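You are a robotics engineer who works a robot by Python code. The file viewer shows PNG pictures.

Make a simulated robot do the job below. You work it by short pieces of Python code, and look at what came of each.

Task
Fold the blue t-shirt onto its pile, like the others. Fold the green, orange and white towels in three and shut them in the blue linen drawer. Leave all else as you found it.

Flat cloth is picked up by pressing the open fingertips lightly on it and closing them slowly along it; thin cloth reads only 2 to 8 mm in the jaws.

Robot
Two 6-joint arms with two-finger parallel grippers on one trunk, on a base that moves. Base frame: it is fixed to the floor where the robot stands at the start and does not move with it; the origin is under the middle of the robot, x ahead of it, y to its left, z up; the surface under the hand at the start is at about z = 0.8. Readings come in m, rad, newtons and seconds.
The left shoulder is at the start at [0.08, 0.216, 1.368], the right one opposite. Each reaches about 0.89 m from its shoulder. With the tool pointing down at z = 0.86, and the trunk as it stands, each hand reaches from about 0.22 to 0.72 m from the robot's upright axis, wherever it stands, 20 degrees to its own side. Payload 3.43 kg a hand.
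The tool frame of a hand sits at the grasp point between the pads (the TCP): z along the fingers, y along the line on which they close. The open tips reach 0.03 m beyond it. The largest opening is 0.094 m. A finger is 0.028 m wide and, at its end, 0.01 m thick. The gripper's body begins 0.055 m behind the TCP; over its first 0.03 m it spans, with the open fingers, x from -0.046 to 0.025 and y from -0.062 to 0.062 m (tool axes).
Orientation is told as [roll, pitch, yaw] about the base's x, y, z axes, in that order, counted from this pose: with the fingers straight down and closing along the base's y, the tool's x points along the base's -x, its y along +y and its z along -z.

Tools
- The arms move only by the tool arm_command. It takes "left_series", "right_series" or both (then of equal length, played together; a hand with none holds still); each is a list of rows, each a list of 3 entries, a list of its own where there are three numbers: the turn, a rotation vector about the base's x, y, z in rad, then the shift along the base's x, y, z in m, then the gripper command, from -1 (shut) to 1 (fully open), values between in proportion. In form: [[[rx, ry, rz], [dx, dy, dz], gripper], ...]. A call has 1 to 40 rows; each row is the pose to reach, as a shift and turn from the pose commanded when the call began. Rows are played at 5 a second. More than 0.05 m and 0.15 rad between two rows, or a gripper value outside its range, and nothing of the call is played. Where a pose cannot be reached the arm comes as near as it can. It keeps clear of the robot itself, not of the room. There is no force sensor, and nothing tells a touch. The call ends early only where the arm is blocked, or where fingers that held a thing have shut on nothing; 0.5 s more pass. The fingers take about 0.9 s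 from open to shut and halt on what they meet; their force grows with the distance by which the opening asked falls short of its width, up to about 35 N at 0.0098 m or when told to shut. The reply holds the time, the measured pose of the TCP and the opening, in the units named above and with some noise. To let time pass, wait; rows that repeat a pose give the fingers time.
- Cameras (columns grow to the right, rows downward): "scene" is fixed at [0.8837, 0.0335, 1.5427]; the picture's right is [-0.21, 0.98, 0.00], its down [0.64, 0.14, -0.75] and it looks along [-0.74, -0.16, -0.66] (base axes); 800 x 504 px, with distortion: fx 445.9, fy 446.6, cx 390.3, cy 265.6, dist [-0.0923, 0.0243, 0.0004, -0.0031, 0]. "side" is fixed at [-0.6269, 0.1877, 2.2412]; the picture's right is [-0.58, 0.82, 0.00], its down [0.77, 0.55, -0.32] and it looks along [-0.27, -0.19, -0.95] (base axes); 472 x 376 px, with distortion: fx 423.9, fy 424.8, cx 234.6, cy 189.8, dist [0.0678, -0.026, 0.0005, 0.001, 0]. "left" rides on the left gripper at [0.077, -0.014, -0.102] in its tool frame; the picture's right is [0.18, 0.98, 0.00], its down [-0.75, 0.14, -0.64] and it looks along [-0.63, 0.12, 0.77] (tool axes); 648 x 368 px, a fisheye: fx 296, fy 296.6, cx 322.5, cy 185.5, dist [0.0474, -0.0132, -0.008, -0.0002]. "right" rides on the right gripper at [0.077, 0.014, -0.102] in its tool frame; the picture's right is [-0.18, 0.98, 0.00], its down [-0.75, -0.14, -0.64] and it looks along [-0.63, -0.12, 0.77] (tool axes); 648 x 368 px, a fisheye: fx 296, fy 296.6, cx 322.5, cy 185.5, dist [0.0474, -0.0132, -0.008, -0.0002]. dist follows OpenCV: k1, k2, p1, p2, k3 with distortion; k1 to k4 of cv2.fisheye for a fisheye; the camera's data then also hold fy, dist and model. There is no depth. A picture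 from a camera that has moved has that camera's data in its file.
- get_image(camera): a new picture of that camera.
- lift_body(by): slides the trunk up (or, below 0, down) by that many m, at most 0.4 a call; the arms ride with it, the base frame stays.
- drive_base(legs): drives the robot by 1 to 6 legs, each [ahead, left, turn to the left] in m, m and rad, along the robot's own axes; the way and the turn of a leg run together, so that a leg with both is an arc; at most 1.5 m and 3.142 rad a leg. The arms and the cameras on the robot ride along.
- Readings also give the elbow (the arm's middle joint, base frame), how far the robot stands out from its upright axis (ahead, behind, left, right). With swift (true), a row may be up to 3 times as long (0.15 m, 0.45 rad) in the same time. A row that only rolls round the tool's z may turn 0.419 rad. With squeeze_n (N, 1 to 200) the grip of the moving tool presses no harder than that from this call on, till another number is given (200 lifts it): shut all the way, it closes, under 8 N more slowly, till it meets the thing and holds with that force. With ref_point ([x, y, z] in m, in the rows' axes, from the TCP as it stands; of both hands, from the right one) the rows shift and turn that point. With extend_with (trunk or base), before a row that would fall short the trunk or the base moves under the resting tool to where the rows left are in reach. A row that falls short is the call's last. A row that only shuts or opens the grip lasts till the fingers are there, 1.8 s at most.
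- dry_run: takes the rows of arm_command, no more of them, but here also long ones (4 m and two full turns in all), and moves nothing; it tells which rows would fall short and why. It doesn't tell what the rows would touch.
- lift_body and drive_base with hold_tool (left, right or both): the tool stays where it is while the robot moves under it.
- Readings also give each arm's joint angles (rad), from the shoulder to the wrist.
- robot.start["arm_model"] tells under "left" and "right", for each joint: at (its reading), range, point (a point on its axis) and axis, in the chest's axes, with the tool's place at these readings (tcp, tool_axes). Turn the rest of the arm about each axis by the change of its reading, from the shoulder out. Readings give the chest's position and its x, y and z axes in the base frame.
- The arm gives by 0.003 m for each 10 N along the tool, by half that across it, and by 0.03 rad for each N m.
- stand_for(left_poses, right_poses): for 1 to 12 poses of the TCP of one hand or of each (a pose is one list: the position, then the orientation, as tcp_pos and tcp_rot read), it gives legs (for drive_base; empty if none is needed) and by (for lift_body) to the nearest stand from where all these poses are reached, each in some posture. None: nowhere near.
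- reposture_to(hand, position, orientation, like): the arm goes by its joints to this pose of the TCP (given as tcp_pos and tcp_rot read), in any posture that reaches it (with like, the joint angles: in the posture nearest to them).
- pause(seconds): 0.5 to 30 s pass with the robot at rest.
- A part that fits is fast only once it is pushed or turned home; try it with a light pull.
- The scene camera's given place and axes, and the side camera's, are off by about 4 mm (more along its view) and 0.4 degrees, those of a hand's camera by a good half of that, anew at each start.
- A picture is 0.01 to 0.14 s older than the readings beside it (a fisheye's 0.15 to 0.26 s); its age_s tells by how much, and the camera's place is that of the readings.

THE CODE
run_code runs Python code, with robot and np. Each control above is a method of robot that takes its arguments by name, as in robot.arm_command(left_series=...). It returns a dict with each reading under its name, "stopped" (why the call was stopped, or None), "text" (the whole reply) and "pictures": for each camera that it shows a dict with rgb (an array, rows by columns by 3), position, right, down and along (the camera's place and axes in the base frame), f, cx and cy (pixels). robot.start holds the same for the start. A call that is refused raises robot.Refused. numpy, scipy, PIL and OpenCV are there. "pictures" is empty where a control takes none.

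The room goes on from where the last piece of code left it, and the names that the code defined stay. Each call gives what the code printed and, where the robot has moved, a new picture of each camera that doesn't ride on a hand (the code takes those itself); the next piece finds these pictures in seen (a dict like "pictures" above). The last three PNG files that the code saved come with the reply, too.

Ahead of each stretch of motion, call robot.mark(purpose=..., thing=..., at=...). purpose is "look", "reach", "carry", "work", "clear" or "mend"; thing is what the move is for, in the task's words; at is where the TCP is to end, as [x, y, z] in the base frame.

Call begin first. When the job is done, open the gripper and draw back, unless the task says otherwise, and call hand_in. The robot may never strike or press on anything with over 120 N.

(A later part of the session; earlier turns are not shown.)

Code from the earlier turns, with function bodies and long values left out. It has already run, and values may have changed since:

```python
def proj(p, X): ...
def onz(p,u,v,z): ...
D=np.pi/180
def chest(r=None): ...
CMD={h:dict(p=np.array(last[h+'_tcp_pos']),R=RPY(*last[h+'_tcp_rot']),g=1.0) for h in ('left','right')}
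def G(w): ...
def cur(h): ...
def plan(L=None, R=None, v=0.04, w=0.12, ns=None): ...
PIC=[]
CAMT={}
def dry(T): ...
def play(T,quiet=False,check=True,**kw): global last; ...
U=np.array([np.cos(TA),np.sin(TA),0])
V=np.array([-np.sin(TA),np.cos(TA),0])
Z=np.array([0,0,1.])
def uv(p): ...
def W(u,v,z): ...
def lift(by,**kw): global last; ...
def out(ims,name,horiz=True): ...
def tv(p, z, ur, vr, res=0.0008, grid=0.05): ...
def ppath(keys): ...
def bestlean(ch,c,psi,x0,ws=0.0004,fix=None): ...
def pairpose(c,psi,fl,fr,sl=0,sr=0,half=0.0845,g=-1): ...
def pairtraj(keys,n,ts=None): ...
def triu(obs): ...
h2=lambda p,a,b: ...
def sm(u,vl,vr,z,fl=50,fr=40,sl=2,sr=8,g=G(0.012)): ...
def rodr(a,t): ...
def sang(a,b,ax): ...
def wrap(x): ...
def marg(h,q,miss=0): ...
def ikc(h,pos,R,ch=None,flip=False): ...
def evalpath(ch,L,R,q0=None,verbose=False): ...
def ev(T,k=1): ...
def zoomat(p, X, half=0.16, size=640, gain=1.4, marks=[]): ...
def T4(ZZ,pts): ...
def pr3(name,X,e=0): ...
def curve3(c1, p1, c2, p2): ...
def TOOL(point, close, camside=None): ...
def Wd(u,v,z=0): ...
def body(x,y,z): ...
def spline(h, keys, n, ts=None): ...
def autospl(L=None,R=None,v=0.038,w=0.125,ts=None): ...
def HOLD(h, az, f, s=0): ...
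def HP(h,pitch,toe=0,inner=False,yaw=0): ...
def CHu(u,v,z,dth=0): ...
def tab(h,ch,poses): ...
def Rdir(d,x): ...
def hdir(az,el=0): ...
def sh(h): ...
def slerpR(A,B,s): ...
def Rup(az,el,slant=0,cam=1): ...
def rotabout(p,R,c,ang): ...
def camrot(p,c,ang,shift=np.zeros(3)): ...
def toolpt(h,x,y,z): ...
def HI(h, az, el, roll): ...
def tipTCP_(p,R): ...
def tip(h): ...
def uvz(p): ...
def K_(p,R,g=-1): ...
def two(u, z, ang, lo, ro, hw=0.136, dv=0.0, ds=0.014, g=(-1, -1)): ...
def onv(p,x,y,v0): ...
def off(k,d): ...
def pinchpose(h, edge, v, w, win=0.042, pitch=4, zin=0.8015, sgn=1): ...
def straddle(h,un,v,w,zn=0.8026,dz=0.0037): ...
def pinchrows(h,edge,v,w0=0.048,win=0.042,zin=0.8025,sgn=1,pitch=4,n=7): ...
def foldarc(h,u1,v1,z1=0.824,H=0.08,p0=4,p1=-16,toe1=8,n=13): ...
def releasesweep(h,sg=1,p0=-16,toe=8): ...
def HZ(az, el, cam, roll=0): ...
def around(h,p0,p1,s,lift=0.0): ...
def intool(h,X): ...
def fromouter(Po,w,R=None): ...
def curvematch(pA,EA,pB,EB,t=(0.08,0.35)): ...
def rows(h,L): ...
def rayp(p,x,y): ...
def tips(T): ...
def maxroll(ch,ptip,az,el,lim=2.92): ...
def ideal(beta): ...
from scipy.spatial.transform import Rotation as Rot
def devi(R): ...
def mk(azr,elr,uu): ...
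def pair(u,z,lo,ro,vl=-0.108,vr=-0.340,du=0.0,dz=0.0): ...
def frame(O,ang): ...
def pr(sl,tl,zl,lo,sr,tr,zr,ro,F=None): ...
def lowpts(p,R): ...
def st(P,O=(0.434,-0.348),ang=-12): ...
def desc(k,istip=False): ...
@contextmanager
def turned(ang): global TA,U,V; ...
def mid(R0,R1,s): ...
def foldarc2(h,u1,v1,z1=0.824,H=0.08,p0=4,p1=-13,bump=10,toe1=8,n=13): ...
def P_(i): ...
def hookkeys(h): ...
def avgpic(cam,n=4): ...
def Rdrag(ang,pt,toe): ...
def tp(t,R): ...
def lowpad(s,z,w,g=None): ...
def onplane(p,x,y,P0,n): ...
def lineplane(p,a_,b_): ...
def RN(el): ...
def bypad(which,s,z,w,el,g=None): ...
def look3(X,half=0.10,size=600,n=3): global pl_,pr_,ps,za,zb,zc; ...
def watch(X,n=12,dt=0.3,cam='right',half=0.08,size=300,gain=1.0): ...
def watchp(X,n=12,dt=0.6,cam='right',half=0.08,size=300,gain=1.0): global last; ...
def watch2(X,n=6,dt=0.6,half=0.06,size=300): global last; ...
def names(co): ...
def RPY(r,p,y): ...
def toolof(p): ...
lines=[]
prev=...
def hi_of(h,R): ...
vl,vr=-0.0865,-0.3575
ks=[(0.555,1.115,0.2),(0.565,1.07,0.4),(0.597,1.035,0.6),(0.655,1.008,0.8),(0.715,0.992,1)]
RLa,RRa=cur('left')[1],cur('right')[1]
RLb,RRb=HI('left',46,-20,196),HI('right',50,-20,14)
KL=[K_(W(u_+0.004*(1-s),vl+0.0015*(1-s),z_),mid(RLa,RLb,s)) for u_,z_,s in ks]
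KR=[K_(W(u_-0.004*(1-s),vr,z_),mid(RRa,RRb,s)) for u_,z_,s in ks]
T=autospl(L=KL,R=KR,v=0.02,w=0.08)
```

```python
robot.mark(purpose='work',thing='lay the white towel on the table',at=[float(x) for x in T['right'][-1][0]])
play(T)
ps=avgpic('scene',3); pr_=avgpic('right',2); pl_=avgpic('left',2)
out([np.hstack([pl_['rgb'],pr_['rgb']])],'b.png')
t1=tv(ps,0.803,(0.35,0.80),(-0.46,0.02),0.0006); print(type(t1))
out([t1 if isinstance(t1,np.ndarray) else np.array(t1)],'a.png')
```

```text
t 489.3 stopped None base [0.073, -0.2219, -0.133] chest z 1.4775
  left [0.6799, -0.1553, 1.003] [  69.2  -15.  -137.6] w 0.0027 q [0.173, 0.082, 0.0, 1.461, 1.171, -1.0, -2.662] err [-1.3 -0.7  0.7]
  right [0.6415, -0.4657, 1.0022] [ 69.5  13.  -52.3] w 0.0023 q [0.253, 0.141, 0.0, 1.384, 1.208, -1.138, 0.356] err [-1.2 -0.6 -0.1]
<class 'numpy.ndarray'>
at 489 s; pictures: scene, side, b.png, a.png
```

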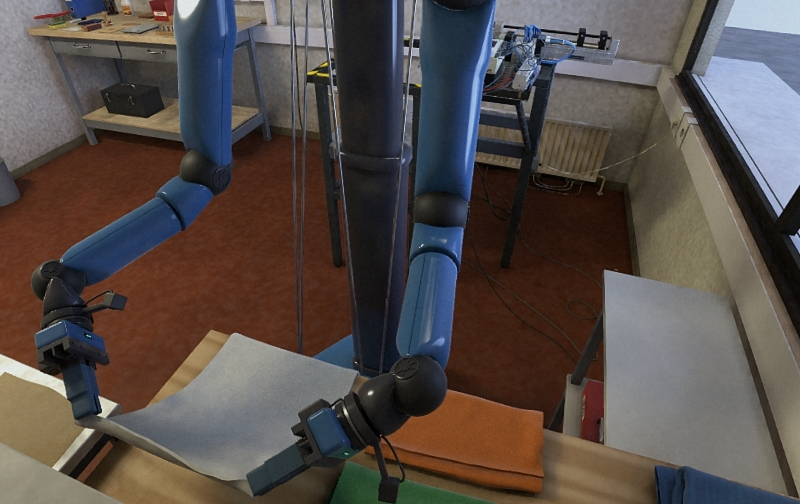

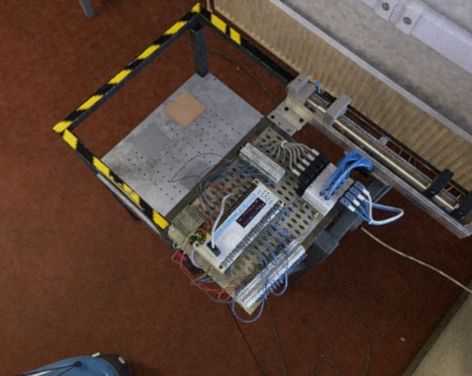

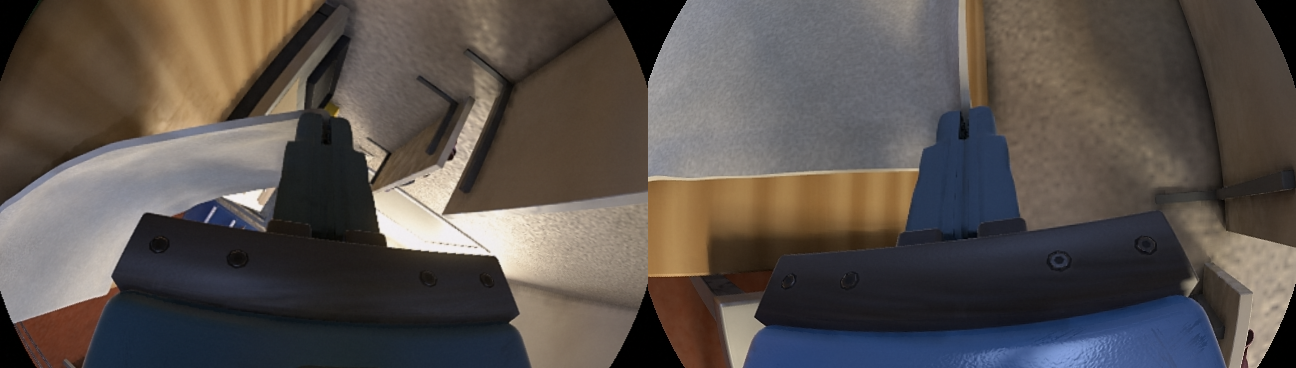

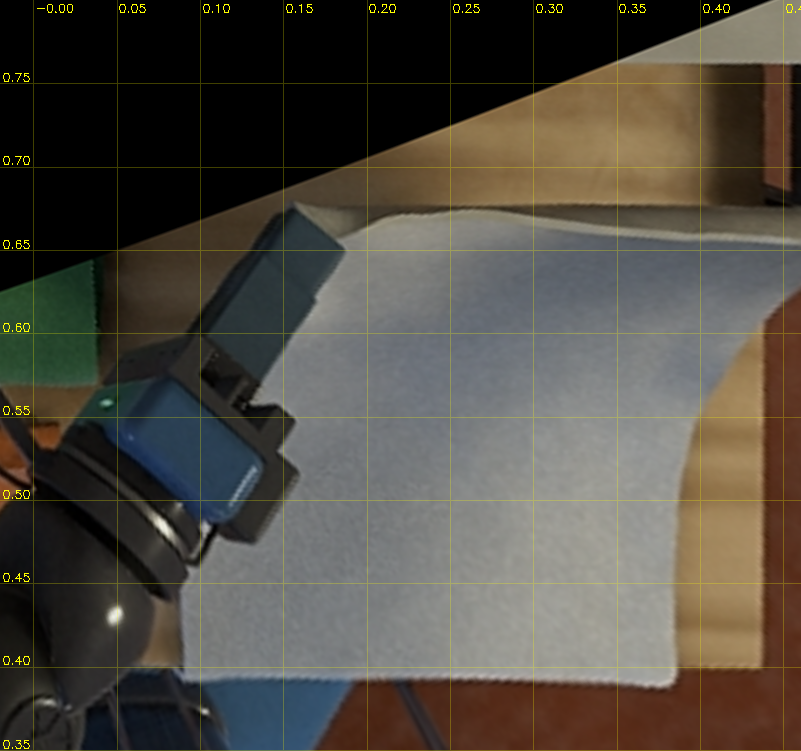

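```python
vl,vr=-0.101,-0.372
KL=[K_(W(0.745,vl,1.04),HI('left',46,-22,196))]; KR=[K_(W(0.742,vr,1.04),HI('right',48,-22,14))]
T=plan(L=KL,R=KR,ns=[6]); print(ev(T),dry(T))
robot.mark(purpose='work',thing='lay the white towel on the table',at=[float(x) for x in T['right'][-1][0]])
play(T)
ps=avgpic('scene',3); pr_=avgpic('right',2); pl_=avgpic('left',2)
out([tv(ps,0.803,(0.35,0.80),(-0.46,0.02),0.0006)],'a.png')
```

```text
6 rows err 0.000 marg 0.37 gap 0.262 env 0.122 side every row is in reach
t 491.7 stopped None base [0.073, -0.2219, -0.133] chest z 1.4775
  left [0.7081, -0.1738, 1.0513] [  67.5  -14.8 -137.2] w 0.0027 q [0.12, 0.157, 0.0, 1.536, 1.038, -1.03, -2.461] err [-1.3 -0.6  0.1]
  right [0.6656, -0.4822, 1.0517] [ 67.5  13.  -54.7] w 0.0023 q [0.257, 0.199, 0.0, 1.484, 1.103, -1.182, 0.543] err [-1.6 -0.2  0.5]
at 492 s; pictures: scene, side, a.png
```

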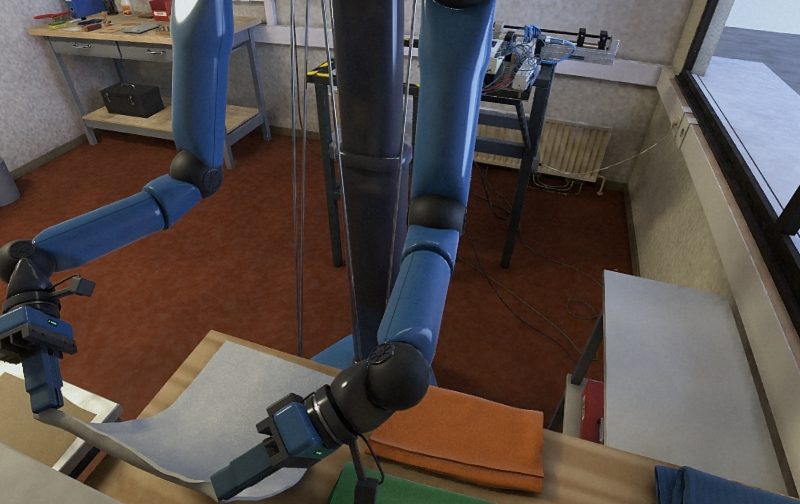

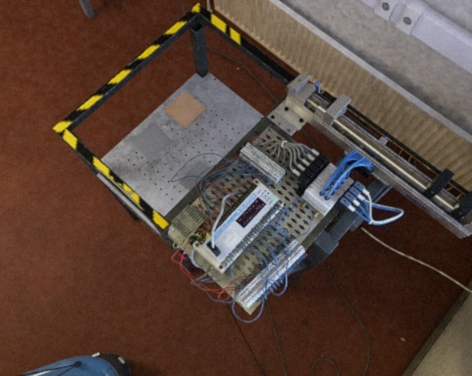

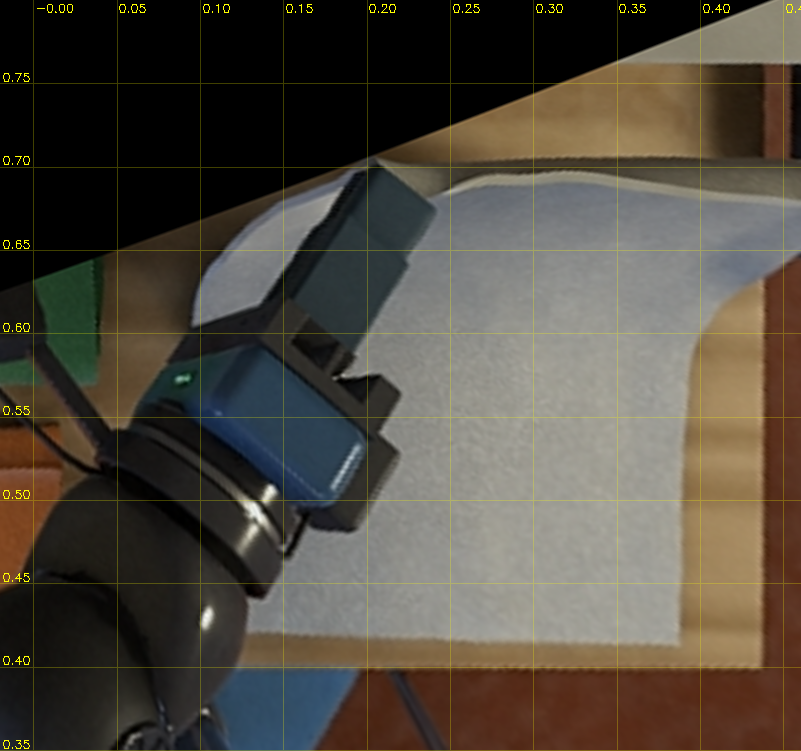

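```python
Ow=(0.4175,-0.239); angw=-1.8; FO=frame(Ow,angw)
print(st(tip('left'),Ow,angw),st(tip('right'),Ow,angw))
ks=[(0.333,0.995,45,46,-23,195,13),(0.331,0.96,44,45,-25,194,12),(0.312,0.922,42,42,-29,193,11),(0.262,0.878,38,37,-36,192,9),(0.215,0.85,36,34,-40,191,8),(0.177,0.832,35,33,-42,190,8)]
KL=[K_(FO(s+0.002,0.137,z_),HI('left',aL-angw,el,rL)) for s,z_,aL,aR,el,rL,rR in ks]
KR=[K_(FO(s-0.002,-0.1335,z_),HI('right',aR+angw,el,rR)) for s,z_,aL,aR,el,rL,rR in ks]
T=autospl(L=KL,R=KR,v=0.018,w=0.08)
print(ev(T),dry(T))
for i in range(len(T['right'])-9,len(T['right']),2): print(lowpts(*T['right'][i][:2]),lowpts(*T['left'][i][:2])[0])
```

```text
[0.323 0.148 1.04 ] [ 0.329 -0.123  1.04 ]
16 rows err 0.000 marg 0.31 gap 0.232 env 0.041 side every row is in reach
[array([ 0.648, -0.476,  0.892]), array([ 0.609, -0.418,  0.903]), array([ 0.628, -0.492,  0.908])] [ 0.652 -0.031  0.895]
[array([ 0.615, -0.474,  0.877]), array([ 0.579, -0.413,  0.886]), array([ 0.595, -0.488,  0.894])] [ 0.62  -0.032  0.879]
[array([ 0.582, -0.471,  0.863]), array([ 0.548, -0.409,  0.871]), array([ 0.562, -0.484,  0.881])] [ 0.589 -0.033  0.865]
[array([ 0.548, -0.468,  0.85 ]), array([ 0.516, -0.405,  0.858]), array([ 0.529, -0.48 ,  0.87 ])] [ 0.556 -0.033  0.852]
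[array([ 0.514, -0.466,  0.838]), array([ 0.484, -0.402,  0.846]), array([ 0.495, -0.477,  0.859])] [ 0.523 -0.032  0.84 ]
at 492 s; pictures: scene, side
```

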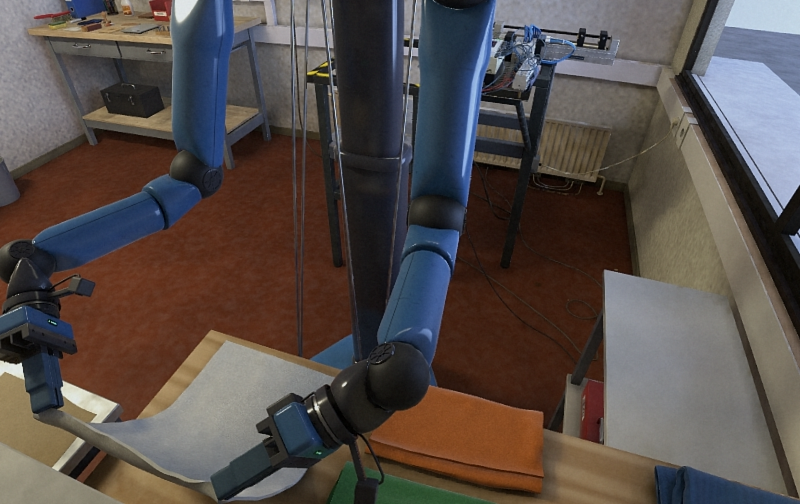

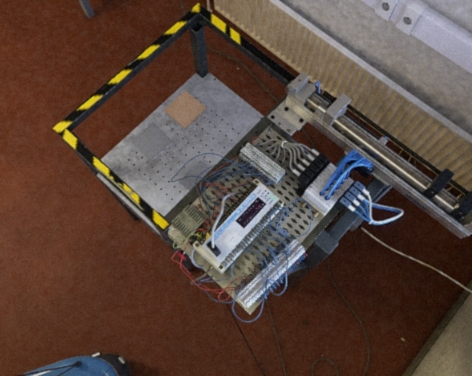

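```python
ks=[(0.333,0.995,45,46,-23,-23,195,13),(0.331,0.96,44,45,-26,-25,194,12),(0.312,0.922,42,42,-31,-29,193,11),(0.262,0.878,38,37,-39,-36,192,9),(0.215,0.852,36,34,-44,-41,191,8),(0.177,0.834,35,33,-47,-43,190,8)]
KL=[K_(FO(s+0.002,0.137+0.008*max(0,(z_-0.92)/0.12),z_),HI('left',aL-angw,eL,rL)) for s,z_,aL,aR,eL,eR,rL,rR in ks]
KR=[K_(FO(s-0.002,-0.1335+0.008*max(0,(z_-0.92)/0.12),z_),HI('right',aR+angw,eR,rR)) for s,z_,aL,aR,eL,eR,rL,rR in ks]
T=autospl(L=KL,R=KR,v=0.016,w=0.08)
print(ev(T),lowpts(*T['left'][-1][:2]))
robot.mark(purpose='work',thing='first fold of the white towel',at=[float(x) for x in T['right'][-1][0]])
play(T)
ps=avgpic('scene',3); pr_=avgpic('right',2); pl_=avgpic('left',2)
out([np.hstack([pl_['rgb'],pr_['rgb']])],'b.png')
out([tv(ps,0.808,(0.35,0.80),(-0.46,0.02),0.0006)],'a.png')
```

```text
18 rows err 0.000 marg 0.35 gap 0.227 env 0.041 side [array([ 0.524, -0.033,  0.852]), array([ 0.49 , -0.095,  0.86 ]), array([ 0.508, -0.021,  0.874])]
t 496.2 stopped None base [0.0729, -0.2219, -0.133] chest z 1.4775
  left [0.5644, -0.1695, 0.8573] [  42.4   -6.8 -126.7] w 0.0027 q [-0.063, -0.136, 0.0, 1.485, 0.56, -0.77, -2.264] err [-2.9 -0.1  1.4]
  right [0.5124, -0.4596, 0.855] [ 46.8   5.8 -71.5] w 0.0023 q [0.164, -0.195, 0.0, 1.496, 0.756, -0.773, 0.586] err [-2.6 -0.7  0.5]
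at 496 s; pictures: scene, side, b.png, a.png
```

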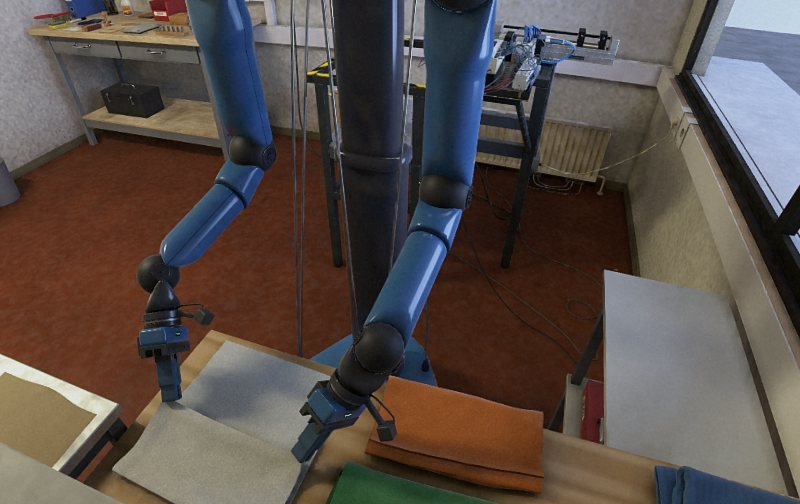

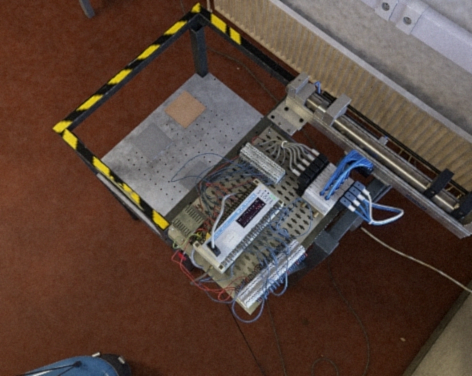

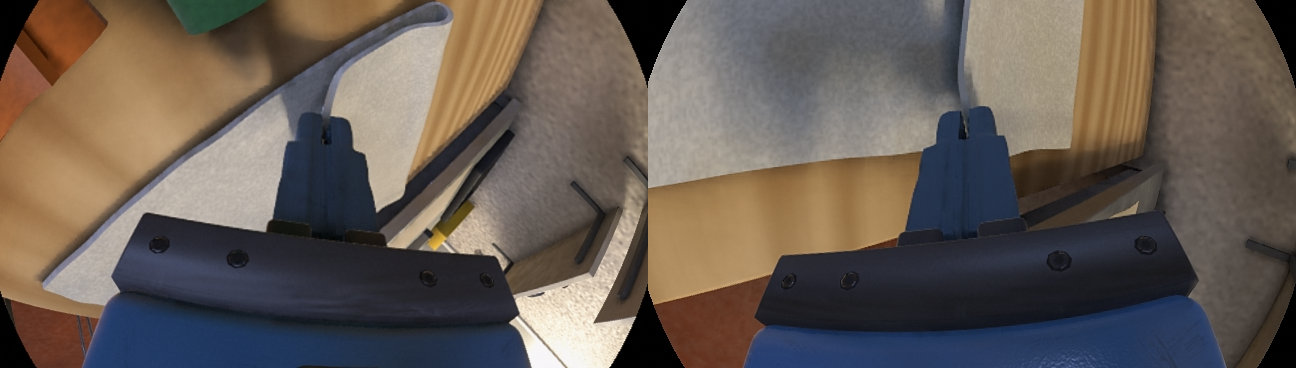

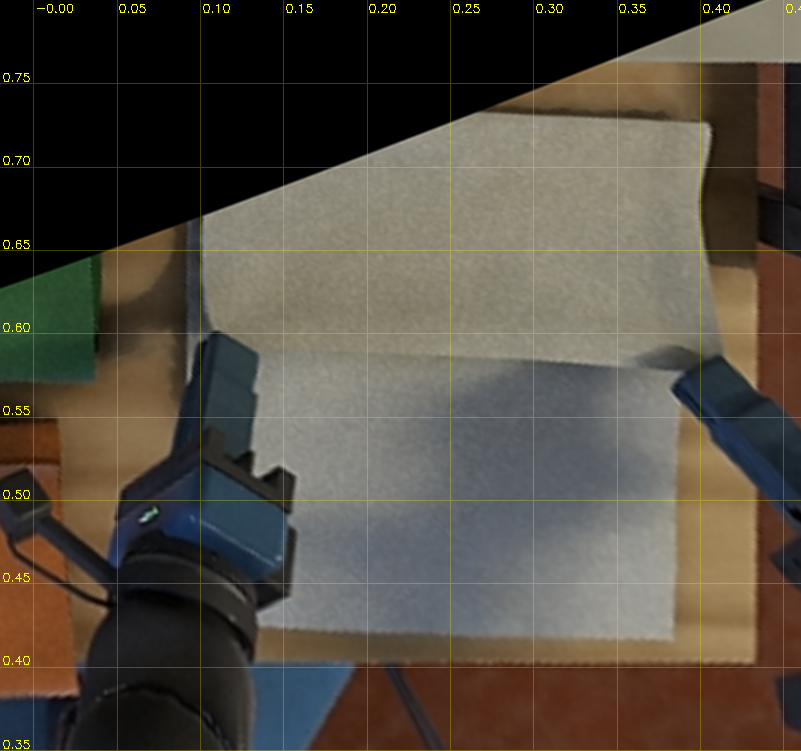

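```python
FL=np.diag([-1.,-1.,1.])
def flipk(k): return (k[0],k[1]@FL,k[2])
# corners of the free end, seen at the cloth's top (z 0.8045)
print(uvz(onz(ps,*proj(ps,W(0.417,-0.384,0.808)),0.8045)), uvz(onz(ps,*proj(ps,W(0.423,-0.135,0.808)),0.8045)))
zl=zoomat(pl_,W(0.422,-0.091,0.803),0.05,500,gain=1.0,marks=[W(0.422,-0.091,0.8045)]); zs=zoomat(ps,W(0.413,-0.387,0.803),0.05,500,gain=1.3,marks=[W(0.413,-0.387,0.8045)])
out([zl['show'],zs['show']],'a.png')
with turned(angw):
    ou,ov=uv(FO(0,0,0))
    print(ou,ov)
    for z_ in (1.46,1.40,1.35,1.32):
        ch=chest(); ch=(np.r_[ch[0][:2],z_],ch[1])
        for h,sg in (('left',1),('right',-1)):
            k=pinchpose(h,ou,ov+sg*0.131,0.048)
            Re=HP(h,-13,8,True); ke=K_(W(ou+0.25,ov+sg*0.131,0.824),Re); Rm=HP(h,9,8,True); kf=K_(W(ou+0.30,ov+sg*0.131,0.86),Rm)
            print(h,z_); tab(h,ch,[('pinch',k[0],k[1]),('end',ke[0],ke[1]),('rel',kf[0],kf[1])]+([('pinchF',k[0],k[1]@FL),('endF',ke[0],ke[1]@FL)] if h=='left' else []))
```

```text
[ 0.415 -0.386  0.804] [ 0.421 -0.136  0.804]
0.4175 -0.239
left 1.46
  pinch    [-0.49 -0.23  0.    1.71 -0.03 -1.42  2.04] miss 0.000 marg 0.48 env 0.077 table | flip [ 3.11  1.42 -1.1 ] -0.25
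  end      [-0.19  0.77  0.    0.33  0.18 -1.31  1.68] miss 0.000 marg -0.02 env 0.092 table | flip [-2.96  1.31 -1.46] -0.10
  rel      [-0.2   0.46  0.    1.03  0.11 -1.31  1.71] miss 0.000 marg 0.68 env 0.132 table | flip [-3.03  1.31 -1.43] -0.16
  pinchF   [-0.49 -0.23  0.    1.71 -0.03 -1.42 -1.1 ] miss 0.000 marg 0.48 env 0.077 table | flip [3.11 1.42 2.04] -0.25
  endF     [-0.19  0.77  0.    0.33  0.18 -1.31 -1.46] miss 0.000 marg -0.02 env 0.092 table | flip [-2.96  1.31  1.68] -0.10
right 1.46
  pinch    [-0.18 -0.32  0.    1.79 -0.01 -1.4   1.79] miss 0.000 marg 0.61 env 0.077 table | flip [ 3.13  1.4  -1.35] -0.26
  end      [-0.    0.6   0.    0.66  0.15 -1.48  1.59] miss 0.000 marg 0.31 env 0.060 side | flip [-2.99  1.48 -1.55] -0.13
  rel      [-0.    0.39  0.    1.14  0.14 -1.37  1.58] miss 0.000 marg 0.64 env 0.094 side | flip [-3.    1.37 -1.56] -0.14
left 1.4
  pinch    [-0.49 -0.25  0.    1.92 -0.03 -1.61  2.03] miss 0.000 marg 0.40 env 0.077 table | flip [ 3.11  1.61 -1.11] -0.25
  end      [-0.19  0.6   0.    0.86  0.17 -1.66  1.75] miss 0.000 marg 0.34 env 0.092 table | flip [-2.97  1.66 -1.4 ] -0.10
  rel      [-0.2   0.44  0.    1.25  0.11 -1.51  1.74] miss 0.000 marg 0.49 env 0.132 table | flip [-3.03  1.51 -1.41] -0.17
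  pinchF   [-0.49 -0.25  0.    1.92 -0.03 -1.61 -1.11] miss 0.000 marg 0.40 env 0.077 table | flip [3.11 1.61 2.03] -0.25
  endF     [-0.19  0.6   0.    0.86  0.17 -1.66 -1.4 ] miss 0.000 marg 0.34 env 0.092 table | flip [-2.97  1.66  1.75] -0.10
right 1.4
  pinch    [-0.18 -0.35  0.    1.99 -0.01 -1.58  1.78] miss 0.000 marg 0.43 env 0.077 table | flip [ 3.13  1.58 -1.36] -0.26
  end      [-0.    0.52  0.    1.    0.15 -1.74  1.63] miss 0.000 marg 0.27 env 0.060 side | flip [-2.99  1.74 -1.52] -0.13
  rel      [-0.    0.38  0.    1.34  0.13 -1.56  1.6 ] miss 0.000 marg 0.44 env 0.094 side | flip [-3.01  1.56 -1.54] -0.14
left 1.35
  pinch    [-0.49 -0.24  0.    2.07 -0.03 -1.77  2.03] miss 0.000 marg 0.24 env 0.077 table | flip [ 3.11  1.77 -1.11] -0.25
  end      [-0.19  0.57  0.    1.07  0.18 -1.84  1.78] miss 0.000 marg 0.17 env 0.092 table | flip [-2.96  1.84 -1.36] -0.10
  rel      [-0.2   0.45  0.    1.39  0.11 -1.66  1.75] miss 0.000 marg 0.35 env 0.132 table | flip [-3.03  1.66 -1.39] -0.17
  pinchF   [-0.49 -0.24  0.    2.07 -0.03 -1.77 -1.11] miss 0.000 marg 0.24 env 0.077 table | flip [3.11 1.77 2.03] -0.25
  endF     [-0.19  0.57  0.    1.07  0.18 -1.84 -1.36] miss 0.000 marg 0.17 env 0.092 table | flip [-2.96  1.84  1.78] -0.10
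right 1.35
  pinch    [-0.18 -0.34  0.    2.15 -0.01 -1.74  1.78] miss 0.000 marg 0.27 env 0.077 table | flip [ 3.13  1.74 -1.36] -0.26
  end      [-0.    0.5   0.    1.18  0.16 -1.91  1.65] miss 0.000 marg 0.10 env 0.060 side | flip [-2.99  1.91 -1.49] -0.12
  rel      [-0.    0.4   0.    1.48  0.14 -1.71  1.62] miss 0.000 marg 0.30 env 0.094 side | flip [-3.01  1.71 -1.52] -0.14
left 1.32
  pinch    [-0.49 -0.22  0.    2.15 -0.03 -1.86  2.03] miss 0.000 marg 0.14 env 0.077 table | flip [ 3.11  1.86 -1.12] -0.25
  end      [-0.19  0.57  0.    1.16  0.19 -1.93  1.8 ] miss 0.000 marg 0.08 env 0.092 table | flip [-2.96  1.93 -1.35] -0.09
  rel      [-0.2   0.47  0.    1.45  0.11 -1.75  1.76] miss 0.000 marg 0.26 env 0.132 table | flip [-3.03  1.75 -1.38] -0.17
  pinchF   [-0.49 -0.22  0.    2.15 -0.03 -1.86 -1.12] miss 0.000 marg 0.14 env 0.077 table | flip [3.11 1.86 2.03] -0.25
  endF     [-0.19  0.57  0.    1.16  0.19 -1.93 -1.35] miss 0.000 marg 0.08 env 0.092 table | flip [-2.96  1.93  1.8 ] -0.09
right 1.32
  pinch    [-0.18 -0.33  0.    2.23 -0.02 -1.84  1.78] miss 0.000 marg 0.17 env 0.077 table | flip [ 3.13  1.84 -1.36] -0.26
  end      [-0.    0.51  0.    1.27  0.16 -2.    1.67] miss 0.000 marg 0.01 env 0.060 side | flip [-2.98  2.   -1.47] -0.12
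  rel      [-0.    0.42  0.    1.54  0.14 -1.8   1.64] miss 0.000 marg 0.21 env 0.094 side | flip [-3.    1.8  -1.51] -0.14
at 496 s; pictures: a.png
```

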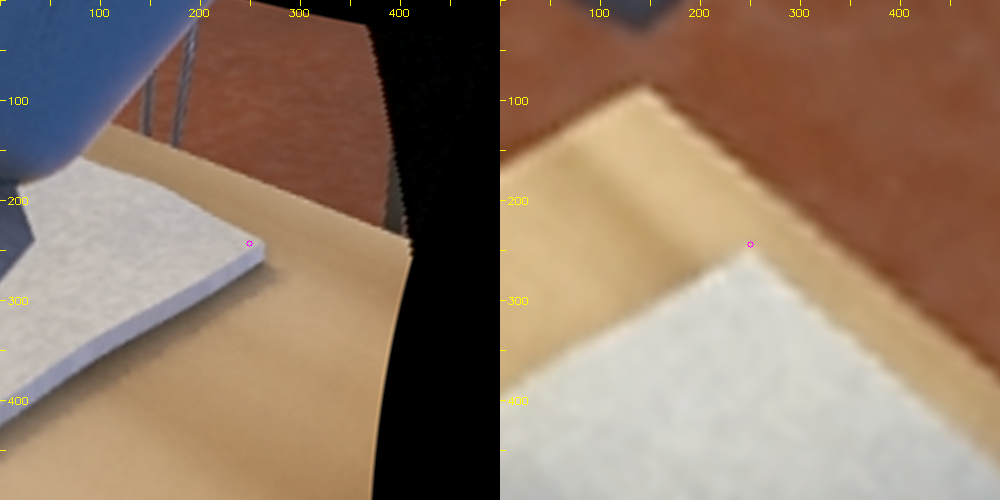

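```python
KK={}
for h,sg in (('left',1),('right',-1)):
    t0=tip(h); Rc=cur(h)[1]; d=Rc[:,2]
    t1=t0+Wd(0.0,0.005,-0.007)
    r=[K_(t0+Wd(0,0.003,-0.004),Rc),K_(t1,Rc),K_(t1,Rc,G(0.018)),K_(t1,Rc,G(0.02)),K_(t1-d*0.008+Z*0.001,Rc,G(0.022)),K_(t1-d*0.025+Z*0.002,Rc,G(0.026))]
    with turned(angw):
        k=pinchpose(h,ou,ov+sg*0.131,0.048)
    if h=='left': k=flipk(k)
    kend=(k[0]+Z*0.105,k[1],k[2])
    KK[h]=(r,kend)
T={h:KK[h][0] for h in KK}
# flowing way to the pre-pinch
sv={h:dict(CMD[h]) for h in CMD}
for h in CMD: CMD[h].update(p=T[h][-1][0].copy(),R=T[h][-1][1].copy(),g=T[h][-1][2])
def via(h):
    a=T[h][-1]; b=KK[h][1]; return (a[0]*0.65+b[0]*0.35+Z*0.015,mid(a[1],b[1],0.3),G(0.036))
T2=autospl(L=[via('left'),KK['left'][1]],R=[via('right'),KK['right'][1]],v=0.03,w=0.12)
for h in CMD: CMD[h].update(sv[h])
T={h:T[h]+T2[h] for h in T}
print(ev(T),dry(T))
robot.mark(purpose='clear',thing='hem of the white towel',at=[float(x) for x in T['right'][5][0]])
play({h:T[h][:6] for h in T},quiet=True)
robot.mark(purpose='reach',thing='free end of the white towel',at=[float(x) for x in T['right'][-1][0]-Z*0.075])
play({h:T[h][6:] for h in T})
lift(-0.075)
ps=avgpic('scene',3); pr_=avgpic('right',2); pl_=avgpic('left',2)
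out([np.hstack([pl_['rgb'],pr_['rgb']])],'b.png')
out([tv(ps,0.808,(0.35,0.80),(-0.46,0.02),0.0006)],'a.png')
```

```text
14 rows err 0.000 marg 0.31 gap 0.109 env 0.046 table every row is in reach
t 500.9 stopped None base [0.073, -0.2219, -0.133] chest z 1.4775
  left [0.4095, -0.1755, 0.9355] [  4.    0.  -99.3] w 0.0484 q [-0.499, -0.25, 0.0, 2.007, -0.031, -1.696, -1.108] err [-1.3  0.1  0.7]
  right [0.3668, -0.4345, 0.9353] [  4.4  -0.2 -99. ] w 0.0484 q [-0.188, -0.358, 0.0, 2.091, -0.019, -1.658, 1.784] err [-2.3 -0.3  0.5]
t 502.4 stopped None base [0.073, -0.2219, -0.133] chest z 1.4022
  left [0.4092, -0.1758, 0.8608] [  4.    0.  -99.3] w 0.0484 q [-0.501, -0.25, 0.0, 2.011, -0.031, -1.698, -1.107] err [0. 0. 0.]
  right [0.3675, -0.4346, 0.8608] [  4.4  -0.2 -99. ] w 0.0484 q [-0.188, -0.356, 0.0, 2.093, -0.019, -1.66, 1.784] err [0. 0. 0.]
at 502 s; pictures: scene, side, b.png, a.png
```

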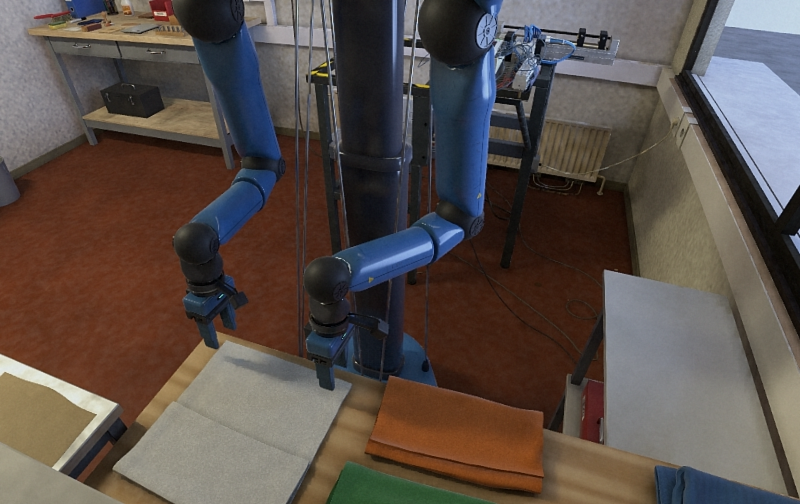

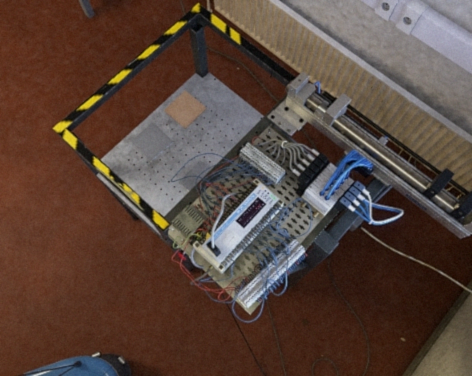

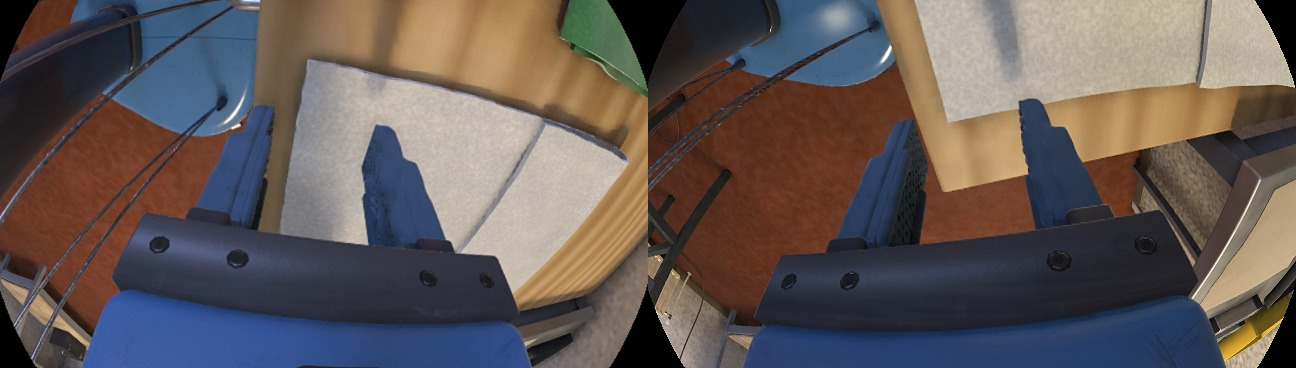

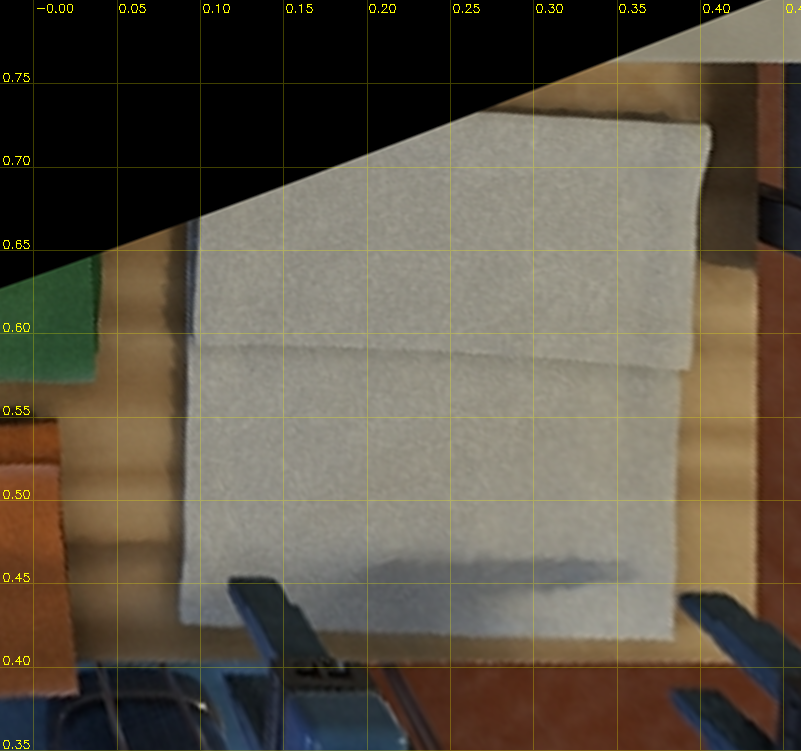

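```python
cL=onz(pl_,308,60,0.8045); cR=onz(pr_,298,122,0.8045)
print(uvz(cL),uvz(cR),'table edge',uvz(onz(pl_,257,60,0.8005)),uvz(onz(pr_,295,191,0.8005)),uvz(onz(pr_,262,100,0.8005)))
print('hem',uvz(onz(pl_,545,121,0.809)),uvz(onz(pr_,552,85,0.809)),'far fold',uvz(onz(pl_,628,160,0.812)))
out([tv(pl_,0.8045,(0.37,0.78),(-0.25,-0.03),0.0005),tv(pr_,0.8045,(0.37,0.78),(-0.46,-0.24),0.0005)],'a.png')
print([ (uvz(toolpt(h,0,-0.024,0.03)),uvz(toolpt(h,0,0.024,0.03))) for h in ('left','right')])
```

```text
[ 0.42  -0.09   0.804] [ 0.409 -0.386  0.804] table edge [ 0.392 -0.094  0.8  ] [ 0.392 -0.44   0.8  ] [ 0.392 -0.368  0.8  ]
hem [ 0.594 -0.096  0.809] [ 0.584 -0.39   0.809] far fold [ 0.758 -0.104  0.812]
[(array([ 0.406, -0.121,  0.829]), array([ 0.454, -0.123,  0.833])), (array([ 0.398, -0.384,  0.829]), array([ 0.446, -0.385,  0.833]))]
at 502 s; pictures: a.png
```

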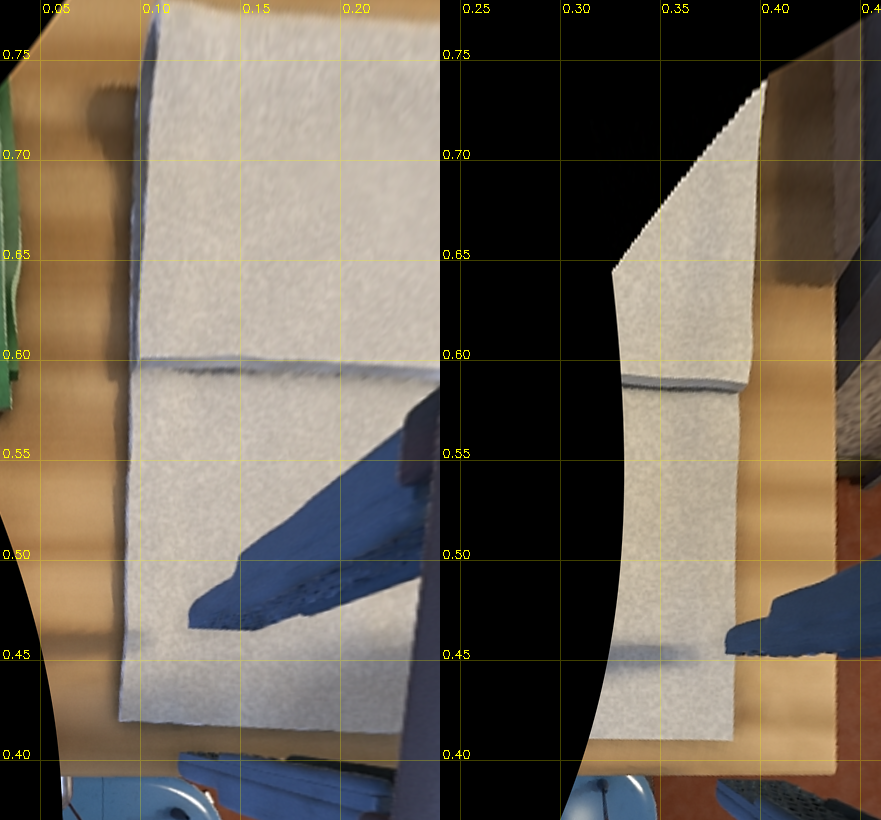

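```python
angw=-2.0
with turned(angw):
    eL,vL_=uv(cL); eR,vR_=uv(cR); print(eL,vL_,eR,vR_)
    rl=[flipk(k) for k in pinchrows('left',eL,vL_-0.017)]; rr=pinchrows('right',eR,vR_+0.017)
T0=plan(L=[(rl[0][0]+Z*0.008,rl[0][1],rl[0][2])],R=[(rr[0][0]+Z*0.008,rr[0][1],rr[0][2])],ns=[2])
T={'left':T0['left']+rl,'right':T0['right']+rr}
print(ev(T),dry(T))
robot.mark(purpose='reach',thing='free end of the white towel',at=[float(x) for x in T['right'][-1][0]])
play(T)
pr_=avgpic('right',2); pl_=avgpic('left',2)
out([np.hstack([pl_['rgb'],pr_['rgb']])],'b.png')
out([zoomat(pl_,tip('left'),0.05,600,gain=1)['show'],zoomat(pr_,tip('right'),0.05,600,gain=1)['show']],'a.png')
```

```text
0.4229 -0.075 0.4223 -0.3713
12 rows err 0.000 marg 0.34 gap 0.109 env 0.078 table every row is in reach
t 505.7 stopped None base [0.073, -0.2219, -0.133] chest z 1.4022
  left [0.4378, -0.1656, 0.8334] [  4.2  -0.3 -99.3] w 0.0039 q [-0.408, -0.202, 0.0, 1.883, -0.023, -1.611, -1.196] err [-1.  -0.1  1.2]
  right [0.3948, -0.4238, 0.8334] [  4.    0.1 -99.6] w 0.0047 q [-0.218, -0.272, 0.0, 1.943, -0.016, -1.602, 1.826] err [-0.8  0.4  1.2]
at 506 s; pictures: scene, side, b.png, a.png
```

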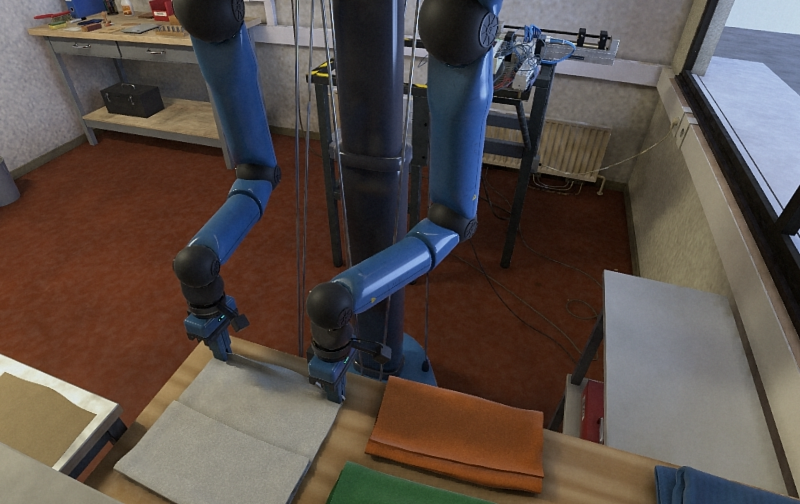

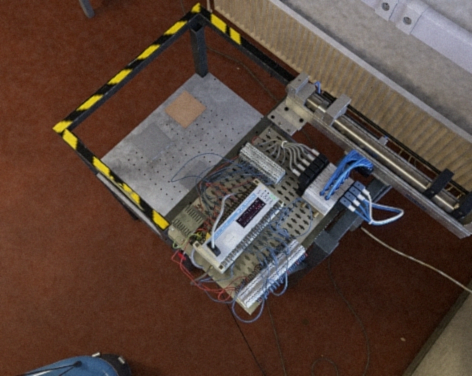

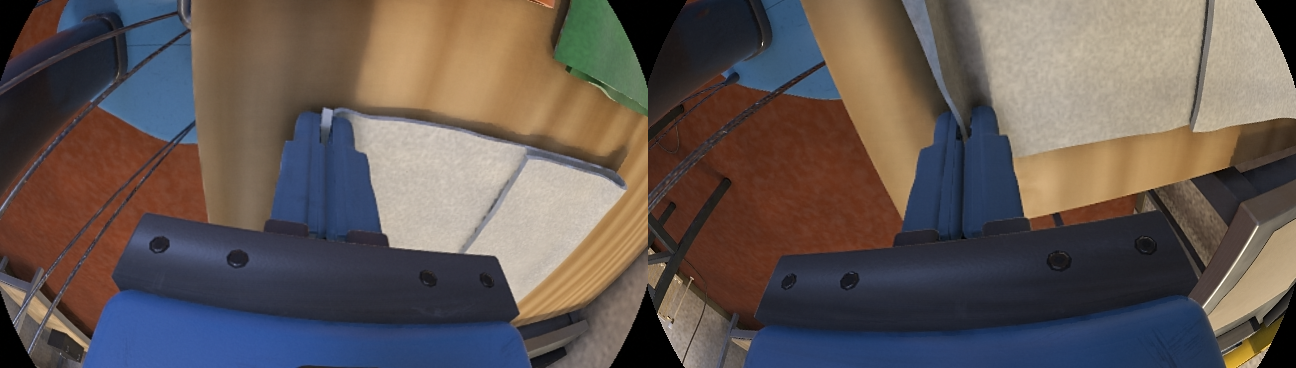

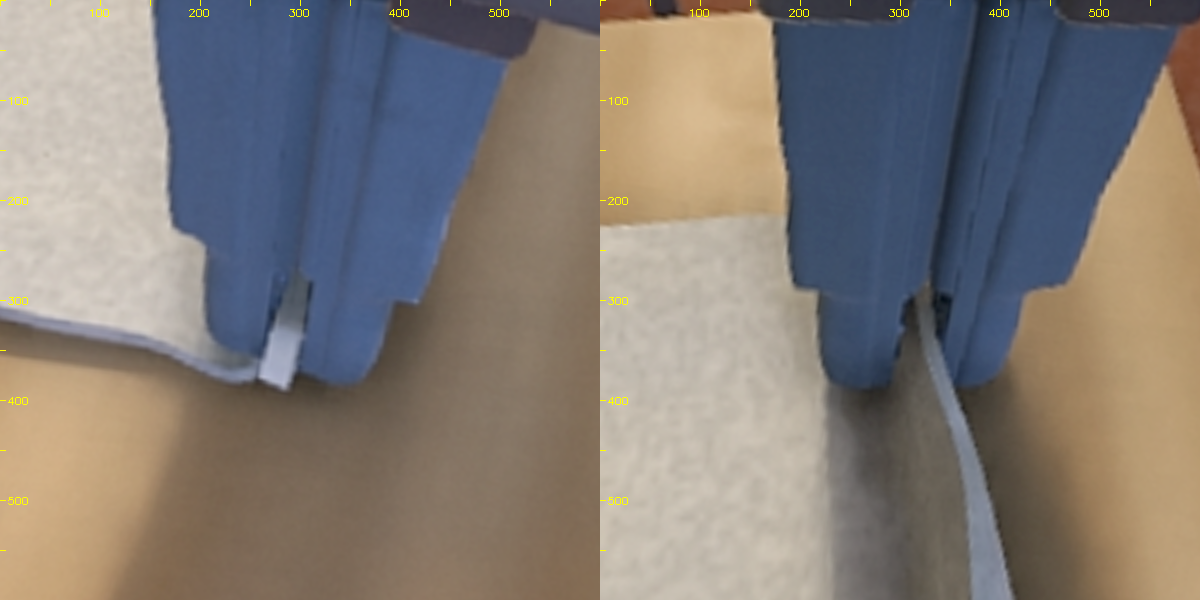

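```python
with turned(angw):
    rl=[flipk(k) for k in foldarc2('left',eL+0.26,uv(tip('left'))[1]+0.001,bump=8)]
    rr=foldarc2('right',eR+0.26,uv(tip('right'))[1]+0.001,bump=8)
T={'left':rl,'right':rr}
print(ev(T),dry(T))
robot.mark(purpose='work',thing='second fold of the white towel',at=[float(x) for x in T['right'][-1][0]])
play(T)
ps=avgpic('scene',3); pr_=avgpic('right',2); pl_=avgpic('left',2)
out([np.hstack([pl_['rgb'],pr_['rgb']])],'b.png')
out([tv(ps,0.812,(0.35,0.80),(-0.46,0.02),0.0006)],'a.png')
```

```text
13 rows err 0.000 marg 0.21 gap 0.112 env 0.057 side every row is in reach
t 509.4 stopped None base [0.073, -0.2219, -0.133] chest z 1.4022
  left [0.6662, -0.1979, 0.8527] [-12.6  -7.7 -97.7] w 0.0027 q [-0.162, 0.649, 0.0, 0.77, 0.164, -1.618, -1.436] err [-0.1 -0.2 -0.2]
  right [0.6222, -0.4645, 0.8522] [ -13.1    8.  -101.1] w 0.0043 q [-0.026, 0.574, 0.0, 0.897, 0.157, -1.689, 1.646] err [ 0.4  0.2 -0.7]
at 509 s; pictures: scene, side, b.png, a.png
```

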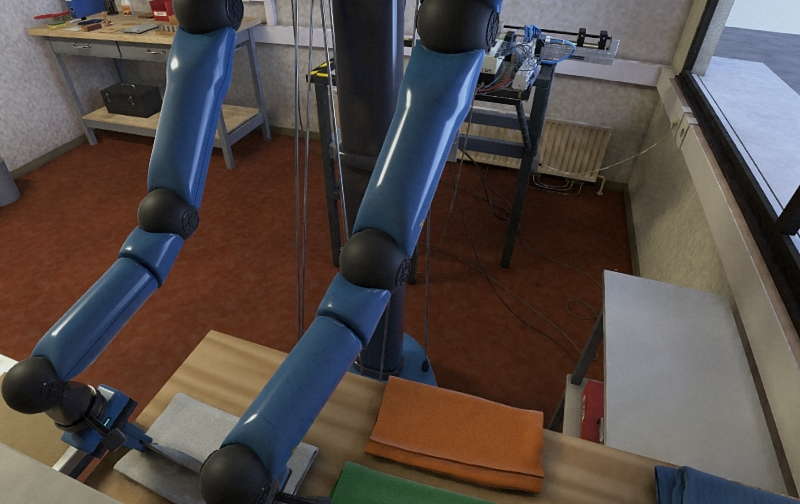

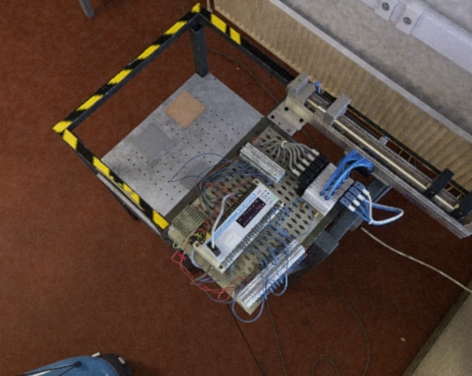

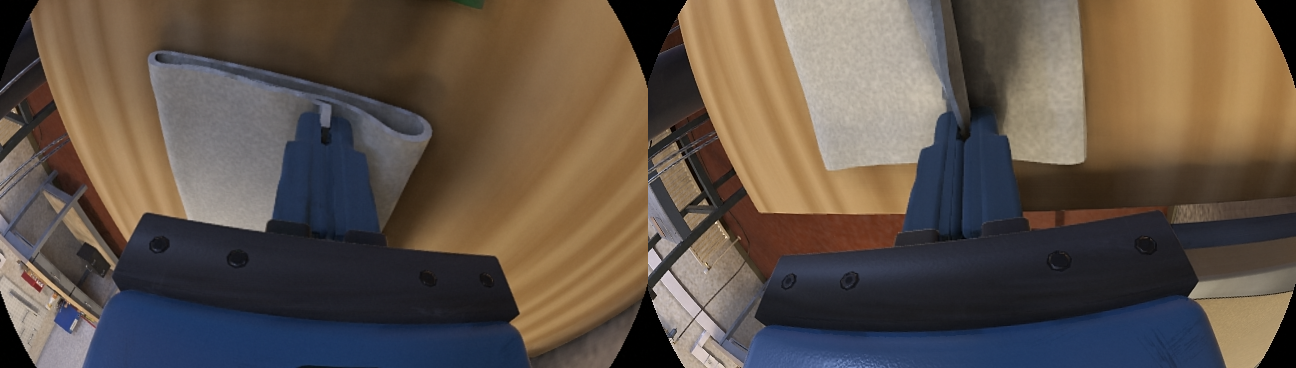

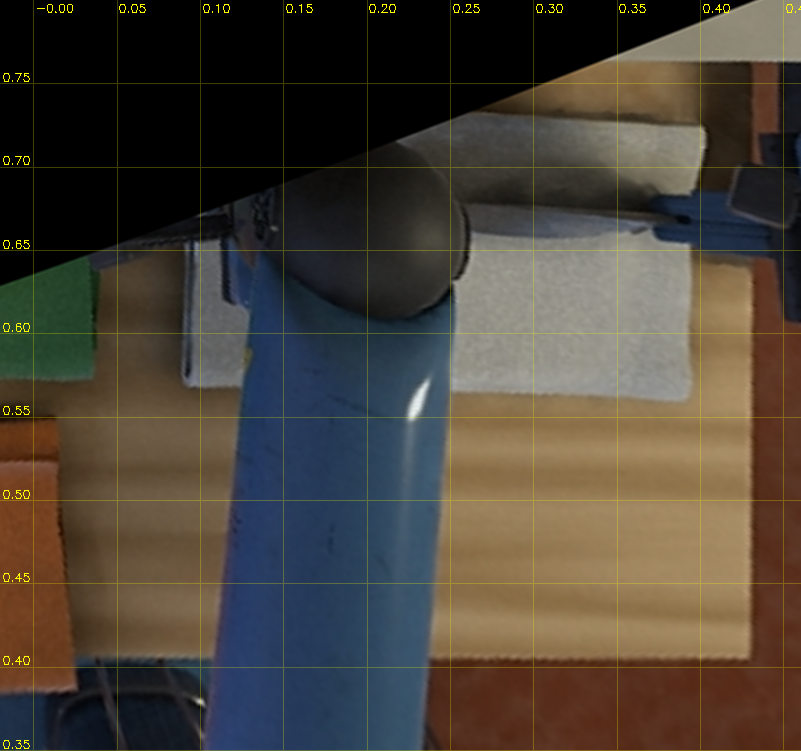

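```python
with turned(angw):
    rl=[flipk(k) for k in releasesweep('left',p0=-13)]; rr=releasesweep('right',p0=-13)
T={'left':rl,'right':rr}
def chain(T,fn):
    sv={h:dict(CMD[h]) for h in CMD}
    for h in T: CMD[h].update(p=T[h][-1][0].copy(),R=T[h][-1][1].copy(),g=T[h][-1][2])
    try: T2=fn()
    finally:
        for h in CMD: CMD[h].update(sv[h])
    n1=len(next(iter(T.values()))); n2=len(next(iter(T2.values()))); o={}
    for h in set(T)|set(T2):
        a=T.get(h) or [cur(h)]*n1; o[h]=a+(T2.get(h) or [a[-1]]*n2)
    return o
T=chain(T,lambda:autospl(L=[K_(W(0.61,-0.05,0.94),HP('left',42,0,False),G(0.05))],R=[K_(W(0.57,-0.39,1.02),HP('right',22,0,True),G(0.045))],v=0.03,w=0.11))
print(ev(T),dry(T))
robot.mark(purpose='clear',thing='folded white towel',at=[float(x) for x in T['right'][-1][0]])
play(T)
ps=avgpic('scene',3); pr_=avgpic('right',2); pl_=avgpic('left',2)
out([np.hstack([pl_['rgb'],pr_['rgb']])],'b.png')
out([tv(ps,0.815,(0.35,0.80),(-0.46,0.32),0.0006)],'a.png')
```

```text
15 rows err 0.000 marg 0.04 gap 0.146 env 0.058 side every row is in reach
t 513.4 stopped None base [0.073, -0.2219, -0.133] chest z 1.4022
  left [0.5782, -0.1252, 0.9621] [ 42.    0.  -97.3] w 0.0507 q [-0.204, -0.195, 0.0, 2.119, -0.148, -1.206, -1.361] err [-0.5 -0.1 -0.2]
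  right [0.5038, -0.4583, 1.0472] [ 21.8   0.1 -97.3] w 0.0452 q [-0.117, 0.04, 0.0, 2.307, -0.044, -1.969, 1.66] err [-0.5 -0.  -0.6]
at 513 s; pictures: scene, side, b.png, a.png
```

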